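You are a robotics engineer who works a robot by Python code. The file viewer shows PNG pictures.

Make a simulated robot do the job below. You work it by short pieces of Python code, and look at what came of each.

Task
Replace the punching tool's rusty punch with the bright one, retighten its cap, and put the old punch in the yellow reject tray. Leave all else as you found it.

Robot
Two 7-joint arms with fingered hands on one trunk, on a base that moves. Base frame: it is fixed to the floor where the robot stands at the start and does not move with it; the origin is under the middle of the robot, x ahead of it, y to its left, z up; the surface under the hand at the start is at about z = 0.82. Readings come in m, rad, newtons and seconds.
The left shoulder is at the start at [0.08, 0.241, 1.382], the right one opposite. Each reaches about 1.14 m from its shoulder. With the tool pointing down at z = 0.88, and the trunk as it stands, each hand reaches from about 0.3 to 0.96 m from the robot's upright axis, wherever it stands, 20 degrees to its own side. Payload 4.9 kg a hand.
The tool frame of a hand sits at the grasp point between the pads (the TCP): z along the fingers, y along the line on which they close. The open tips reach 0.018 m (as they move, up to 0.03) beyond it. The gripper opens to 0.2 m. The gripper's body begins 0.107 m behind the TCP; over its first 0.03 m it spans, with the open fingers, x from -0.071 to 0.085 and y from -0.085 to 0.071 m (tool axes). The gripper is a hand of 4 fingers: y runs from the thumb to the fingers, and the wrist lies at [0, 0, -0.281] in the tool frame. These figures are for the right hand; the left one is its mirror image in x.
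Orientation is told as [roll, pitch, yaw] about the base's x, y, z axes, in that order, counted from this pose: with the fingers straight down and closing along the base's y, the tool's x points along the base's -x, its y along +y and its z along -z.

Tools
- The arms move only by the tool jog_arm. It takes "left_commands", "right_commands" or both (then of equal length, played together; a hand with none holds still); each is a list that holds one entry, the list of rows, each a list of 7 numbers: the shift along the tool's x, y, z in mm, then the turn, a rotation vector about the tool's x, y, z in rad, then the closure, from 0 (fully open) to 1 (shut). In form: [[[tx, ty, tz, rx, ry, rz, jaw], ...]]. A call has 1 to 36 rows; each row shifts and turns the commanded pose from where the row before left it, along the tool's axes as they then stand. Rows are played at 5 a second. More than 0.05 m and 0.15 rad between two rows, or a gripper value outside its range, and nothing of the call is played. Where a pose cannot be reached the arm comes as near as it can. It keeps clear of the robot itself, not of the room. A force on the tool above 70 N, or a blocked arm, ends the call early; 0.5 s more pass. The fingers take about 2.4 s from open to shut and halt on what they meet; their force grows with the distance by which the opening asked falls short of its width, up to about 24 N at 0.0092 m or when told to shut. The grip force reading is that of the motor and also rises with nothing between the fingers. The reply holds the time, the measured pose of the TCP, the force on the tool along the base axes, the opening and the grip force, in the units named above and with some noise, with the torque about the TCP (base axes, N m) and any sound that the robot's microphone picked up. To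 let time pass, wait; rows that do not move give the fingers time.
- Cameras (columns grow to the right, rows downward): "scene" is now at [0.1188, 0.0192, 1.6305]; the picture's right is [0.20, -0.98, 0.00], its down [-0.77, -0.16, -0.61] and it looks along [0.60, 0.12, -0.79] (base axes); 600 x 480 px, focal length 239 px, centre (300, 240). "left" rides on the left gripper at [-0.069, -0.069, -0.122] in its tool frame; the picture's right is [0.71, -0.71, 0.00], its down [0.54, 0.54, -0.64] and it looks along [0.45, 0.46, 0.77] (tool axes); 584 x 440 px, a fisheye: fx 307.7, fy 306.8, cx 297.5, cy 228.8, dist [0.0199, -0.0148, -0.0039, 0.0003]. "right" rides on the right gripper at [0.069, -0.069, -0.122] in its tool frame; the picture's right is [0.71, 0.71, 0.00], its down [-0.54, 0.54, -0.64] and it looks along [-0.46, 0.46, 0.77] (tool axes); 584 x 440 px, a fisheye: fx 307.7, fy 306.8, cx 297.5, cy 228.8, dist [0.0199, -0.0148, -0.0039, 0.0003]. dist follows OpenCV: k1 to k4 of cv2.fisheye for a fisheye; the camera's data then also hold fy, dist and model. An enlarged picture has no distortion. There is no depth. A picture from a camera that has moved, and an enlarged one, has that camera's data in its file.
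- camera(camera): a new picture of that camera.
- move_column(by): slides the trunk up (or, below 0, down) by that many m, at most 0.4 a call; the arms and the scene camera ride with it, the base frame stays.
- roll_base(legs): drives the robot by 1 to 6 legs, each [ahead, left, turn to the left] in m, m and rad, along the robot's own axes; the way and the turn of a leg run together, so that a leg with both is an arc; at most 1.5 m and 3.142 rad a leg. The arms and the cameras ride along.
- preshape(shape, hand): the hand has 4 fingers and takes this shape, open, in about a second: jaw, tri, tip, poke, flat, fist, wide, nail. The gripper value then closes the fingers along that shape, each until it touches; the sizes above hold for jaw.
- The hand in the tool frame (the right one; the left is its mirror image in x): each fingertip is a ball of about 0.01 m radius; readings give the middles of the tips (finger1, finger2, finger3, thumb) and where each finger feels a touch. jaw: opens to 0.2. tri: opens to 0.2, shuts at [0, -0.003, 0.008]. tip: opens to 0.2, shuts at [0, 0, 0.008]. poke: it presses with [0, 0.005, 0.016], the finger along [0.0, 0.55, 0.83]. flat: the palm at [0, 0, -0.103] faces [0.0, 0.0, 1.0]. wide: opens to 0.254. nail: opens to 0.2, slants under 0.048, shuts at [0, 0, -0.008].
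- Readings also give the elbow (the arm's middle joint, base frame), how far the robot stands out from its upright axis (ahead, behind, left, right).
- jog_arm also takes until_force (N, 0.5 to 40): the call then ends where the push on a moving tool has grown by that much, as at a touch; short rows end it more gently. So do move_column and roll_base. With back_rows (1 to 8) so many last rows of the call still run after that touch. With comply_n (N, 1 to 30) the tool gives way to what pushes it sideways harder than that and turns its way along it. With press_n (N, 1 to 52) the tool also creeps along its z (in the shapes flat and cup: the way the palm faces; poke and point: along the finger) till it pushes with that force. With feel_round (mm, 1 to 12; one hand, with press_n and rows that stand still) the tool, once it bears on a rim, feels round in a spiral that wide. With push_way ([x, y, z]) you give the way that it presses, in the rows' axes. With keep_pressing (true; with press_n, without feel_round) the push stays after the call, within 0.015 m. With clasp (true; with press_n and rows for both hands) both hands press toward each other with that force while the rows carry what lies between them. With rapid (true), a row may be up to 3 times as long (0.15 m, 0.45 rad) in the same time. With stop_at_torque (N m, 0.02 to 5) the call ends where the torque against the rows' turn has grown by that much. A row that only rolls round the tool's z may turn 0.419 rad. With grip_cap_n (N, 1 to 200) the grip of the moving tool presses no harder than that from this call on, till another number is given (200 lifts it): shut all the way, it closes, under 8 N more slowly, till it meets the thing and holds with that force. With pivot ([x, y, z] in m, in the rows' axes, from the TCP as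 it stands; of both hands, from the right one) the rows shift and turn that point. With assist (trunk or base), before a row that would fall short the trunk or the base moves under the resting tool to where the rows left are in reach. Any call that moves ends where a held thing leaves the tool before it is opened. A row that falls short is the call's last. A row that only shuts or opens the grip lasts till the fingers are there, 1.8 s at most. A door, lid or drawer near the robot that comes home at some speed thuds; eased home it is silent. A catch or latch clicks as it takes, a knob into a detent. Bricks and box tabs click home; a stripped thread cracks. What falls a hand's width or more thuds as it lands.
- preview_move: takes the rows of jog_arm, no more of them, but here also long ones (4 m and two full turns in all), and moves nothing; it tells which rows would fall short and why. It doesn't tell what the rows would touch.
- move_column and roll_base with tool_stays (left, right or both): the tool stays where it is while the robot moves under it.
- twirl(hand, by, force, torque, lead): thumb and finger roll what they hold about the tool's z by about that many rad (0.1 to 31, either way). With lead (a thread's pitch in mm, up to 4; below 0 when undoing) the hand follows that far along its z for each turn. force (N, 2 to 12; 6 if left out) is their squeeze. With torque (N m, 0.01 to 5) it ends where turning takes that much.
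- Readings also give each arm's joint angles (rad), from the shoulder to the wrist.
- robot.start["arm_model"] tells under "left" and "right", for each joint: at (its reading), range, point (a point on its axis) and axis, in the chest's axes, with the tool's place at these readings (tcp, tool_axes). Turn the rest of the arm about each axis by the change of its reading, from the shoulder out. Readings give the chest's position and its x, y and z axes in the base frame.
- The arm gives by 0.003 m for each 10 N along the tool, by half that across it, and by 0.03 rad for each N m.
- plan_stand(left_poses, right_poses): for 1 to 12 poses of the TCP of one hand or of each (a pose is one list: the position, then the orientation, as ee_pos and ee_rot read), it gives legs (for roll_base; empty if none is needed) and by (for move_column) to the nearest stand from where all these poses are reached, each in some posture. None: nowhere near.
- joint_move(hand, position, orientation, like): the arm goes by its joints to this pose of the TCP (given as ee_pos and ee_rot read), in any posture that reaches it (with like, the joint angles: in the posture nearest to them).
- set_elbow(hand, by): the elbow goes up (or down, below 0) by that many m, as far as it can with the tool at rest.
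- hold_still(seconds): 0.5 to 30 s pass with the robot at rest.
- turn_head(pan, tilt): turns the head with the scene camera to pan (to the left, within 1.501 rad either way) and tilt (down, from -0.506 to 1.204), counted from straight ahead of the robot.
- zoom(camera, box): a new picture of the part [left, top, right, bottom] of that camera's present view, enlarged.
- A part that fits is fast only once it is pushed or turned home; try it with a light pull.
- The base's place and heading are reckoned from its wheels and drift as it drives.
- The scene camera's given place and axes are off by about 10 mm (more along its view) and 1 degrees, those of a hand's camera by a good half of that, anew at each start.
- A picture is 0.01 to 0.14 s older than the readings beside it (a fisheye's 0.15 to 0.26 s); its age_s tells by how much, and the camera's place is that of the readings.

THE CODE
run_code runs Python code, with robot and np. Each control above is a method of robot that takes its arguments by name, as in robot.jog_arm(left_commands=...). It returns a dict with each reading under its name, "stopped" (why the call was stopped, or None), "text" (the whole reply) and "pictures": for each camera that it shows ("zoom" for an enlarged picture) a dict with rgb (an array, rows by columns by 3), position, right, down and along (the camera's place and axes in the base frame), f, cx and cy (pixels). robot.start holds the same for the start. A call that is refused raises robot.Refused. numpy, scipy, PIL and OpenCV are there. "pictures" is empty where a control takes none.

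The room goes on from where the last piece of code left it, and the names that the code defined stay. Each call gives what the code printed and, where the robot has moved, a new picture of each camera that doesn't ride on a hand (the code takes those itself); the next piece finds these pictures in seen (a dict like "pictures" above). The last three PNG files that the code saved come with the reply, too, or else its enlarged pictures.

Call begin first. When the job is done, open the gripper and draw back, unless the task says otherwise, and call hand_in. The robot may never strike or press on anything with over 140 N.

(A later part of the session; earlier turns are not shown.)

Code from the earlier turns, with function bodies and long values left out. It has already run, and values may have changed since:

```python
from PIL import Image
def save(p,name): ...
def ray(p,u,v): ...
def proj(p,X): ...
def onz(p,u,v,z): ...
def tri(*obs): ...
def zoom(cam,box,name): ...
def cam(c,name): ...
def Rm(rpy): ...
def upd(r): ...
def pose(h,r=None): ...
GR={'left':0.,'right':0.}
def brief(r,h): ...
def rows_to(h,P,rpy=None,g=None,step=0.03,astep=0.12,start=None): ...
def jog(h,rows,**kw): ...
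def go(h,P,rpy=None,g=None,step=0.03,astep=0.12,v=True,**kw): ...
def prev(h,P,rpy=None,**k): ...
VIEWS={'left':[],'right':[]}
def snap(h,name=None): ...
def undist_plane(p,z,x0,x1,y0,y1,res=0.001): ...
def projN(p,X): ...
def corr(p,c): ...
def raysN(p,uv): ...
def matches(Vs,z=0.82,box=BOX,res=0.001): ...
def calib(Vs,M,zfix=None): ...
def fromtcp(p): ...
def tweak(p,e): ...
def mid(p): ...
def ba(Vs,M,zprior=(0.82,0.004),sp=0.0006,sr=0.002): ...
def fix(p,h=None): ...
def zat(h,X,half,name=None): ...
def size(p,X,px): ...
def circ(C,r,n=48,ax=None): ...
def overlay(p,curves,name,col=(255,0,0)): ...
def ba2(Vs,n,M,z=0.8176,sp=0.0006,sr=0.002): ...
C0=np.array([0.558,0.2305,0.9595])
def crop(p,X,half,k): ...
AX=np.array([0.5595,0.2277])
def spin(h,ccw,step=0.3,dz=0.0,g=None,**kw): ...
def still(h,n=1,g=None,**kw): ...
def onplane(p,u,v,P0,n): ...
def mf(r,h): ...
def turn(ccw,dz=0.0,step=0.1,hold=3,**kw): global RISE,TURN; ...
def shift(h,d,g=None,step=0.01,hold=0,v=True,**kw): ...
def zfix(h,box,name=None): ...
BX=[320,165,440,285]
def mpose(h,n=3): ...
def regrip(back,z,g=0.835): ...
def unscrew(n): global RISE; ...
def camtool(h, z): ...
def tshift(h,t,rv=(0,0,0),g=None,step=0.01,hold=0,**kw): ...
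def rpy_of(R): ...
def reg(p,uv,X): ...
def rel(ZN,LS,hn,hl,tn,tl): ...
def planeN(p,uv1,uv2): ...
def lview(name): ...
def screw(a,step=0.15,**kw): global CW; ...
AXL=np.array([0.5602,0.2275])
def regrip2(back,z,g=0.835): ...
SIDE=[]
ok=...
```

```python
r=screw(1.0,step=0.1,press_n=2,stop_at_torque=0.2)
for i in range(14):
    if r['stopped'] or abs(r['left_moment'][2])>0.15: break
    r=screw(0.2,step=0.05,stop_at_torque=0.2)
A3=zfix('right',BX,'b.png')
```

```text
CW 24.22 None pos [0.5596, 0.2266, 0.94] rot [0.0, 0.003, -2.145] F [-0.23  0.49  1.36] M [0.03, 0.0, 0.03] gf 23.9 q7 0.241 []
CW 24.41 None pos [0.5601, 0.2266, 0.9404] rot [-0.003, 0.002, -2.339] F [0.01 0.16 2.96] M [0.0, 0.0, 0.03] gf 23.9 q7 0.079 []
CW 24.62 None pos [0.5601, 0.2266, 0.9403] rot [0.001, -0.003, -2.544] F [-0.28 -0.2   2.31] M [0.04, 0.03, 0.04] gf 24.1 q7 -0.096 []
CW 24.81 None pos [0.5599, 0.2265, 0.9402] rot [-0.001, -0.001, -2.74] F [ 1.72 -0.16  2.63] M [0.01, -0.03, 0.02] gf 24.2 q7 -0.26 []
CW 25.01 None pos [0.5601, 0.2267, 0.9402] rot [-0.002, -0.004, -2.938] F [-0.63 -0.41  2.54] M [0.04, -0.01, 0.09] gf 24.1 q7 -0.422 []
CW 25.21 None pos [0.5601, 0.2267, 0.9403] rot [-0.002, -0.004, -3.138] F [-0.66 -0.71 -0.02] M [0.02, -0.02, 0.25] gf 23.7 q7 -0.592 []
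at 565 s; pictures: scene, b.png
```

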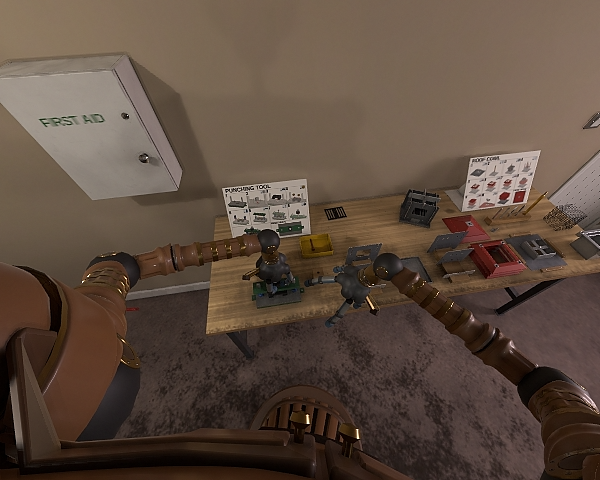

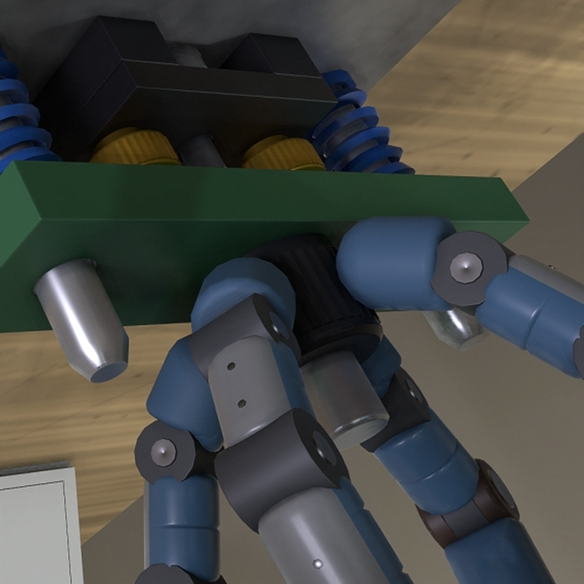

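```python
for i in range(10):
    r=screw(0.05,step=0.025,stop_at_torque=0.3)
    if r['stopped'] or abs(r['left_moment'][2])>0.55: break
print(r['left_fingertips'],r.get('left_touch'))
r=still('left',4)
ZA=zat('left',[*AX,0.945],100,'a.png')
```

```text
CW 25.26 None pos [0.5598, 0.2266, 0.9402] rot [-0.003, 0.002, 3.097] F [-0.2  -0.62  2.38] M [-0.02, 0.01, 0.27] gf 23.9 q7 -0.632 []
CW 25.31 None pos [0.5598, 0.2266, 0.9401] rot [-0.004, -0.003, 3.048] F [-0.17 -1.13  2.64] M [0.02, 0.0, 0.28] gf 23.8 q7 -0.672 []
CW 25.35 None pos [0.5599, 0.2265, 0.9403] rot [-0.005, -0.003, 3.006] F [-1.11  1.05  0.36] M [0.04, -0.02, 0.35] gf 23.9 q7 -0.71 []
CW 25.41 None pos [0.5599, 0.2266, 0.9403] rot [0.003, -0.004, 2.949] F [-0.96 -0.12 -0.14] M [0.05, 0.01, 0.34] gf 23.8 q7 -0.766 []
CW 25.45 None pos [0.5597, 0.2266, 0.9403] rot [-0.003, 0.001, 2.903] F [ 1.28 -0.17  0.23] M [0.03, 0.01, 0.36] gf 24.4 q7 -0.798 []
CW 25.50 None pos [0.5596, 0.2267, 0.9401] rot [-0.002, 0.0, 2.859] F [ 1.83 -0.31  2.29] M [-0.01, -0.05, 0.51] gf 23.6 q7 -0.836 []
CW 25.54 None pos [0.5599, 0.2267, 0.9402] rot [-0.002, -0.005, 2.816] F [ 0.35 -0.18  0.19] M [0.02, 0.05, 0.77] gf 24.0 q7 -0.874 []
[[-0.0266, 0.001, 0.0048], [0.0005, 0.0262, 0.0054], [0.0264, -0.001, 0.0053], [-0.0005, -0.0253, 0.0063]] [[-0.019, 0.0013, 0.0047], [0.0008, 0.0183, 0.0048], [0.0183, -0.0014, 0.0046], [-0.0004, -0.0188, 0.0064]]
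left t 575.6 stop None pos [0.5599, 0.2267, 0.9402] rot [-0.003, -0.004, 2.819] F [0.0, -1.4, 0.0] M [0.01, 0.04, 0.8] w 0.0435 gf 23.7 q [0.991, 1.075, -2.025, 1.81, 0.956, -1.309, -0.873]
at 576 s; pictures: scene, a.png
```

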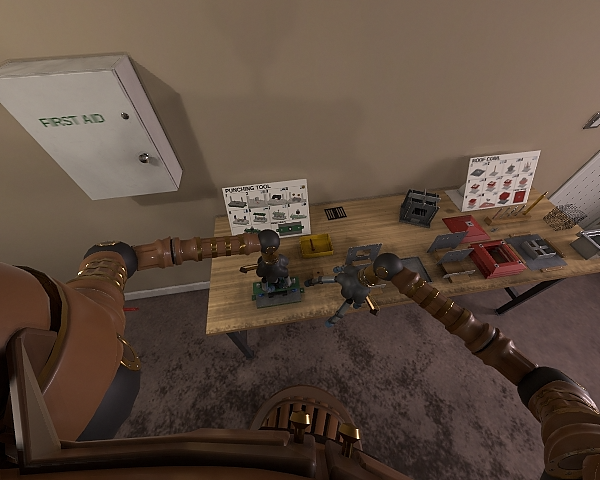

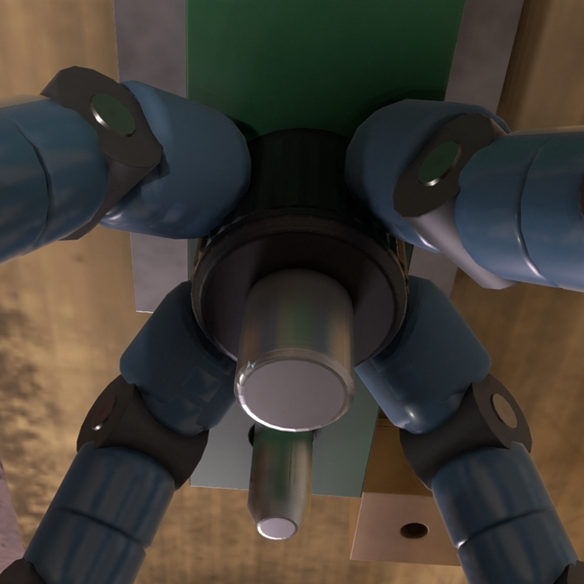

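```python
r=jog('left',[[0,0,0,0,0,-0.04,GR['left']]]+[[0,0,0,0,0,0,0.70]]*5); brief(r,'left')
r=shift('left',[0,0,0.10],step=0.012)
ZF=zat('left',C0-[0,0,0.025],65,'a.png')
r=go('left',[0.50,0.36,1.15],None,g=0.0,step=0.025)
A4=zfix('right',BX,'b.png')
snap('right','c.png');
```

```text
left t 577.7 stop None pos [0.5609, 0.2278, 0.9394] rot [-0.002, -0.004, 2.826] F [0.2, 0.8, 0.1] M [-0.01, 0.01, 0.02] w 0.0601 gf 0.1 q [0.988, 1.077, -2.028, 1.805, 0.96, -1.302, -0.864]
left None pos [0.5611, 0.2263, 1.0391] rot [-0.002, -0.002, 2.826] F [-0.3  0.4  0.4] M [-0.05, 0.01, 0.0] w 0.06 gf 0.1
left t 582.2 stop None pos [0.499, 0.3607, 1.1521] rot [0.0, -0.004, 2.826] F [-0.3, 0.3, 0.0] M [0.0, 0.01, 0.0] w 0.199 gf 0.0 q [1.353, 1.375, -1.847, 2.222, 1.246, -1.477, -0.974]
at 583 s; pictures: scene, a.png, b.png, c.png
```

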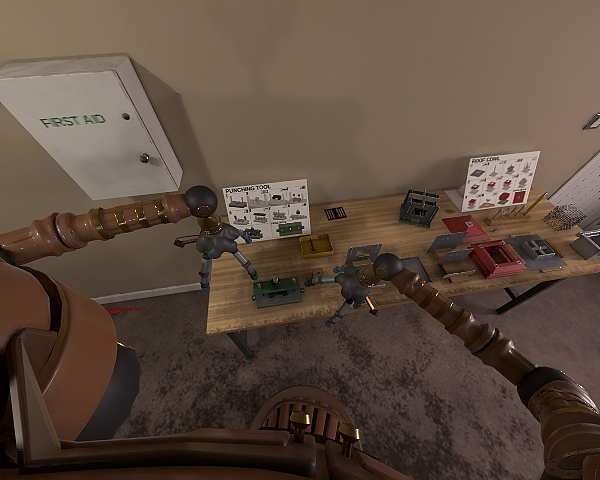

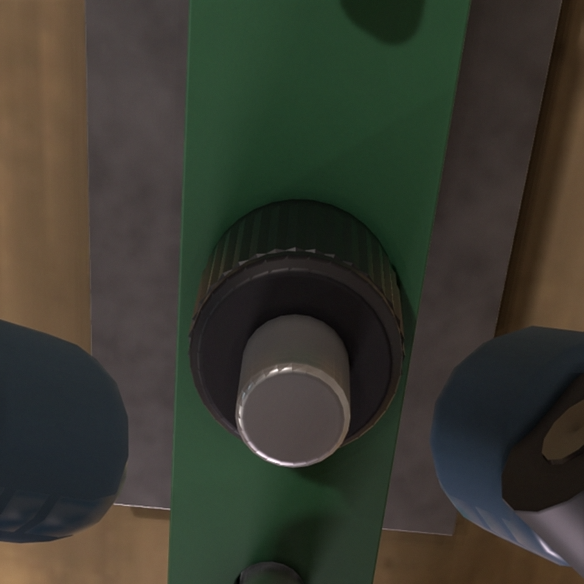

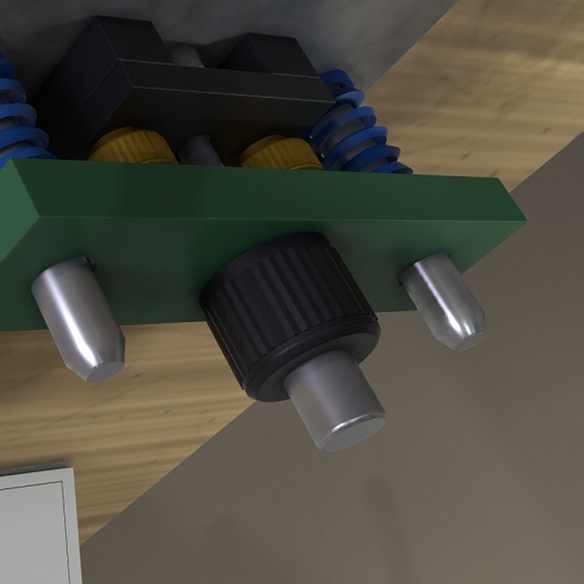

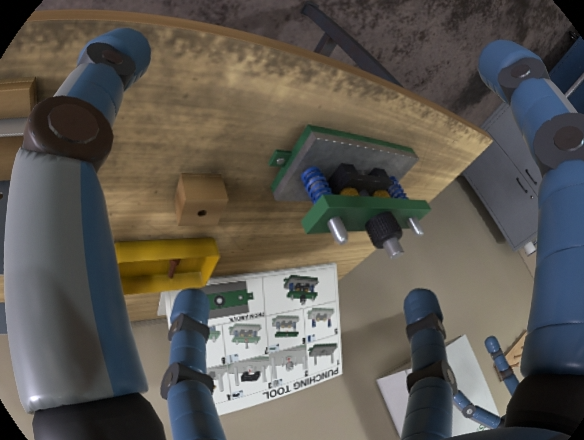

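```python
r=go('right',[0.54,-0.01,1.09],[0.2,0,0],step=0.02)
r=go('right',[0.588,-0.0055,1.136],[-0.002,0.003,-0.001],step=0.02)
p=snap('right')
Image.fromarray(np.hstack([VIEWS['right'][0]['rgb'],p['rgb']])).save('a.png')
r=go('right',[0.48,-0.12,1.17],[0,0,0],step=0.025)
r=go('left',[0.42,0.40,1.17],None,step=0.025)
zoom('scene',[240,215,345,315],'b.png');
```

```text
right t 584.2 stop None pos [0.54, -0.0087, 1.0903] rot [0.205, 0.002, -0.001] F [0.5, 0.8, 0.3] M [-0.03, 0.0, -0.02] w 0.1999 gf 0.2 q [0.73, 0.913, -1.653, 2.007, 0.998, -1.576, -0.325]
right t 585.4 stop None pos [0.5891, -0.0063, 1.1354] rot [-0.005, 0.004, 0.0] F [-0.5, -0.2, -0.4] M [0.0, -0.02, 0.01] w 0.1999 gf 0.0 q [0.504, 1.052, -1.529, 1.864, 1.079, -1.752, -0.265]
right t 587.8 stop None pos [0.4807, -0.1218, 1.1704] rot [-0.004, 0.0, -0.002] F [-1.0, 0.8, 1.5] M [-0.02, 0.04, 0.0] w 0.1999 gf 0.1 q [0.852, 1.176, -1.721, 2.285, 1.173, -1.721, -0.136]
left t 589.2 stop None pos [0.4183, 0.3999, 1.1687] rot [-0.002, -0.004, 2.826] F [-0.8, -0.9, 0.1] M [-0.02, -0.02, 0.02] w 0.199 gf 0.1 q [1.574, 1.426, -1.887, 2.389, 1.236, -1.468, -1.03]
at 589 s; pictures: scene, a.png, b.png
```

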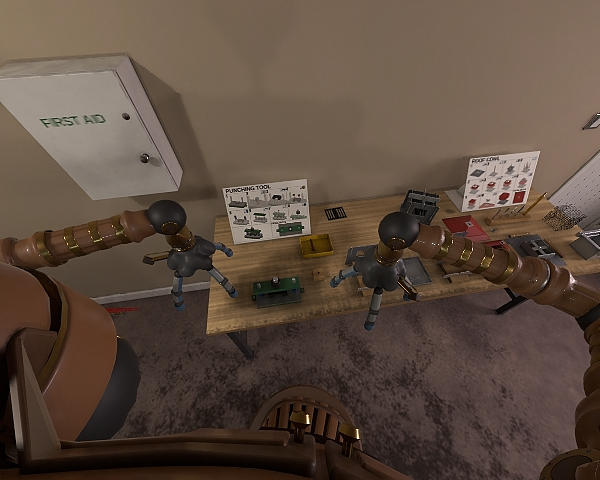

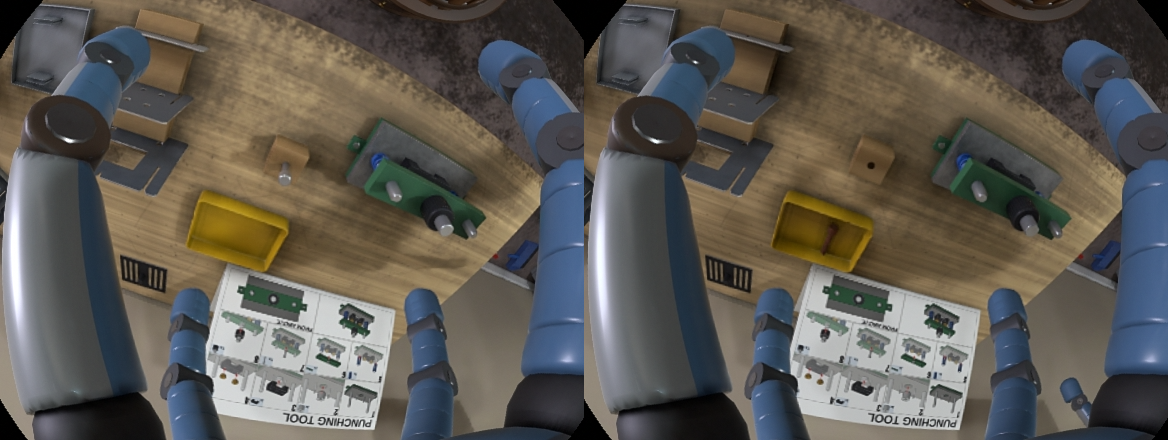

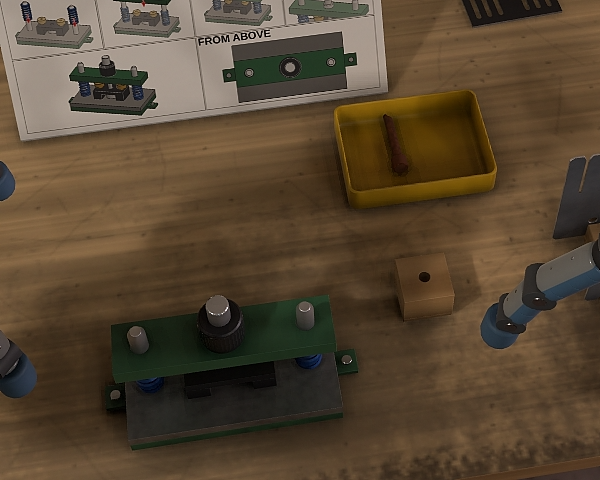

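Request:
hand_in()

```text
Handed in.
```

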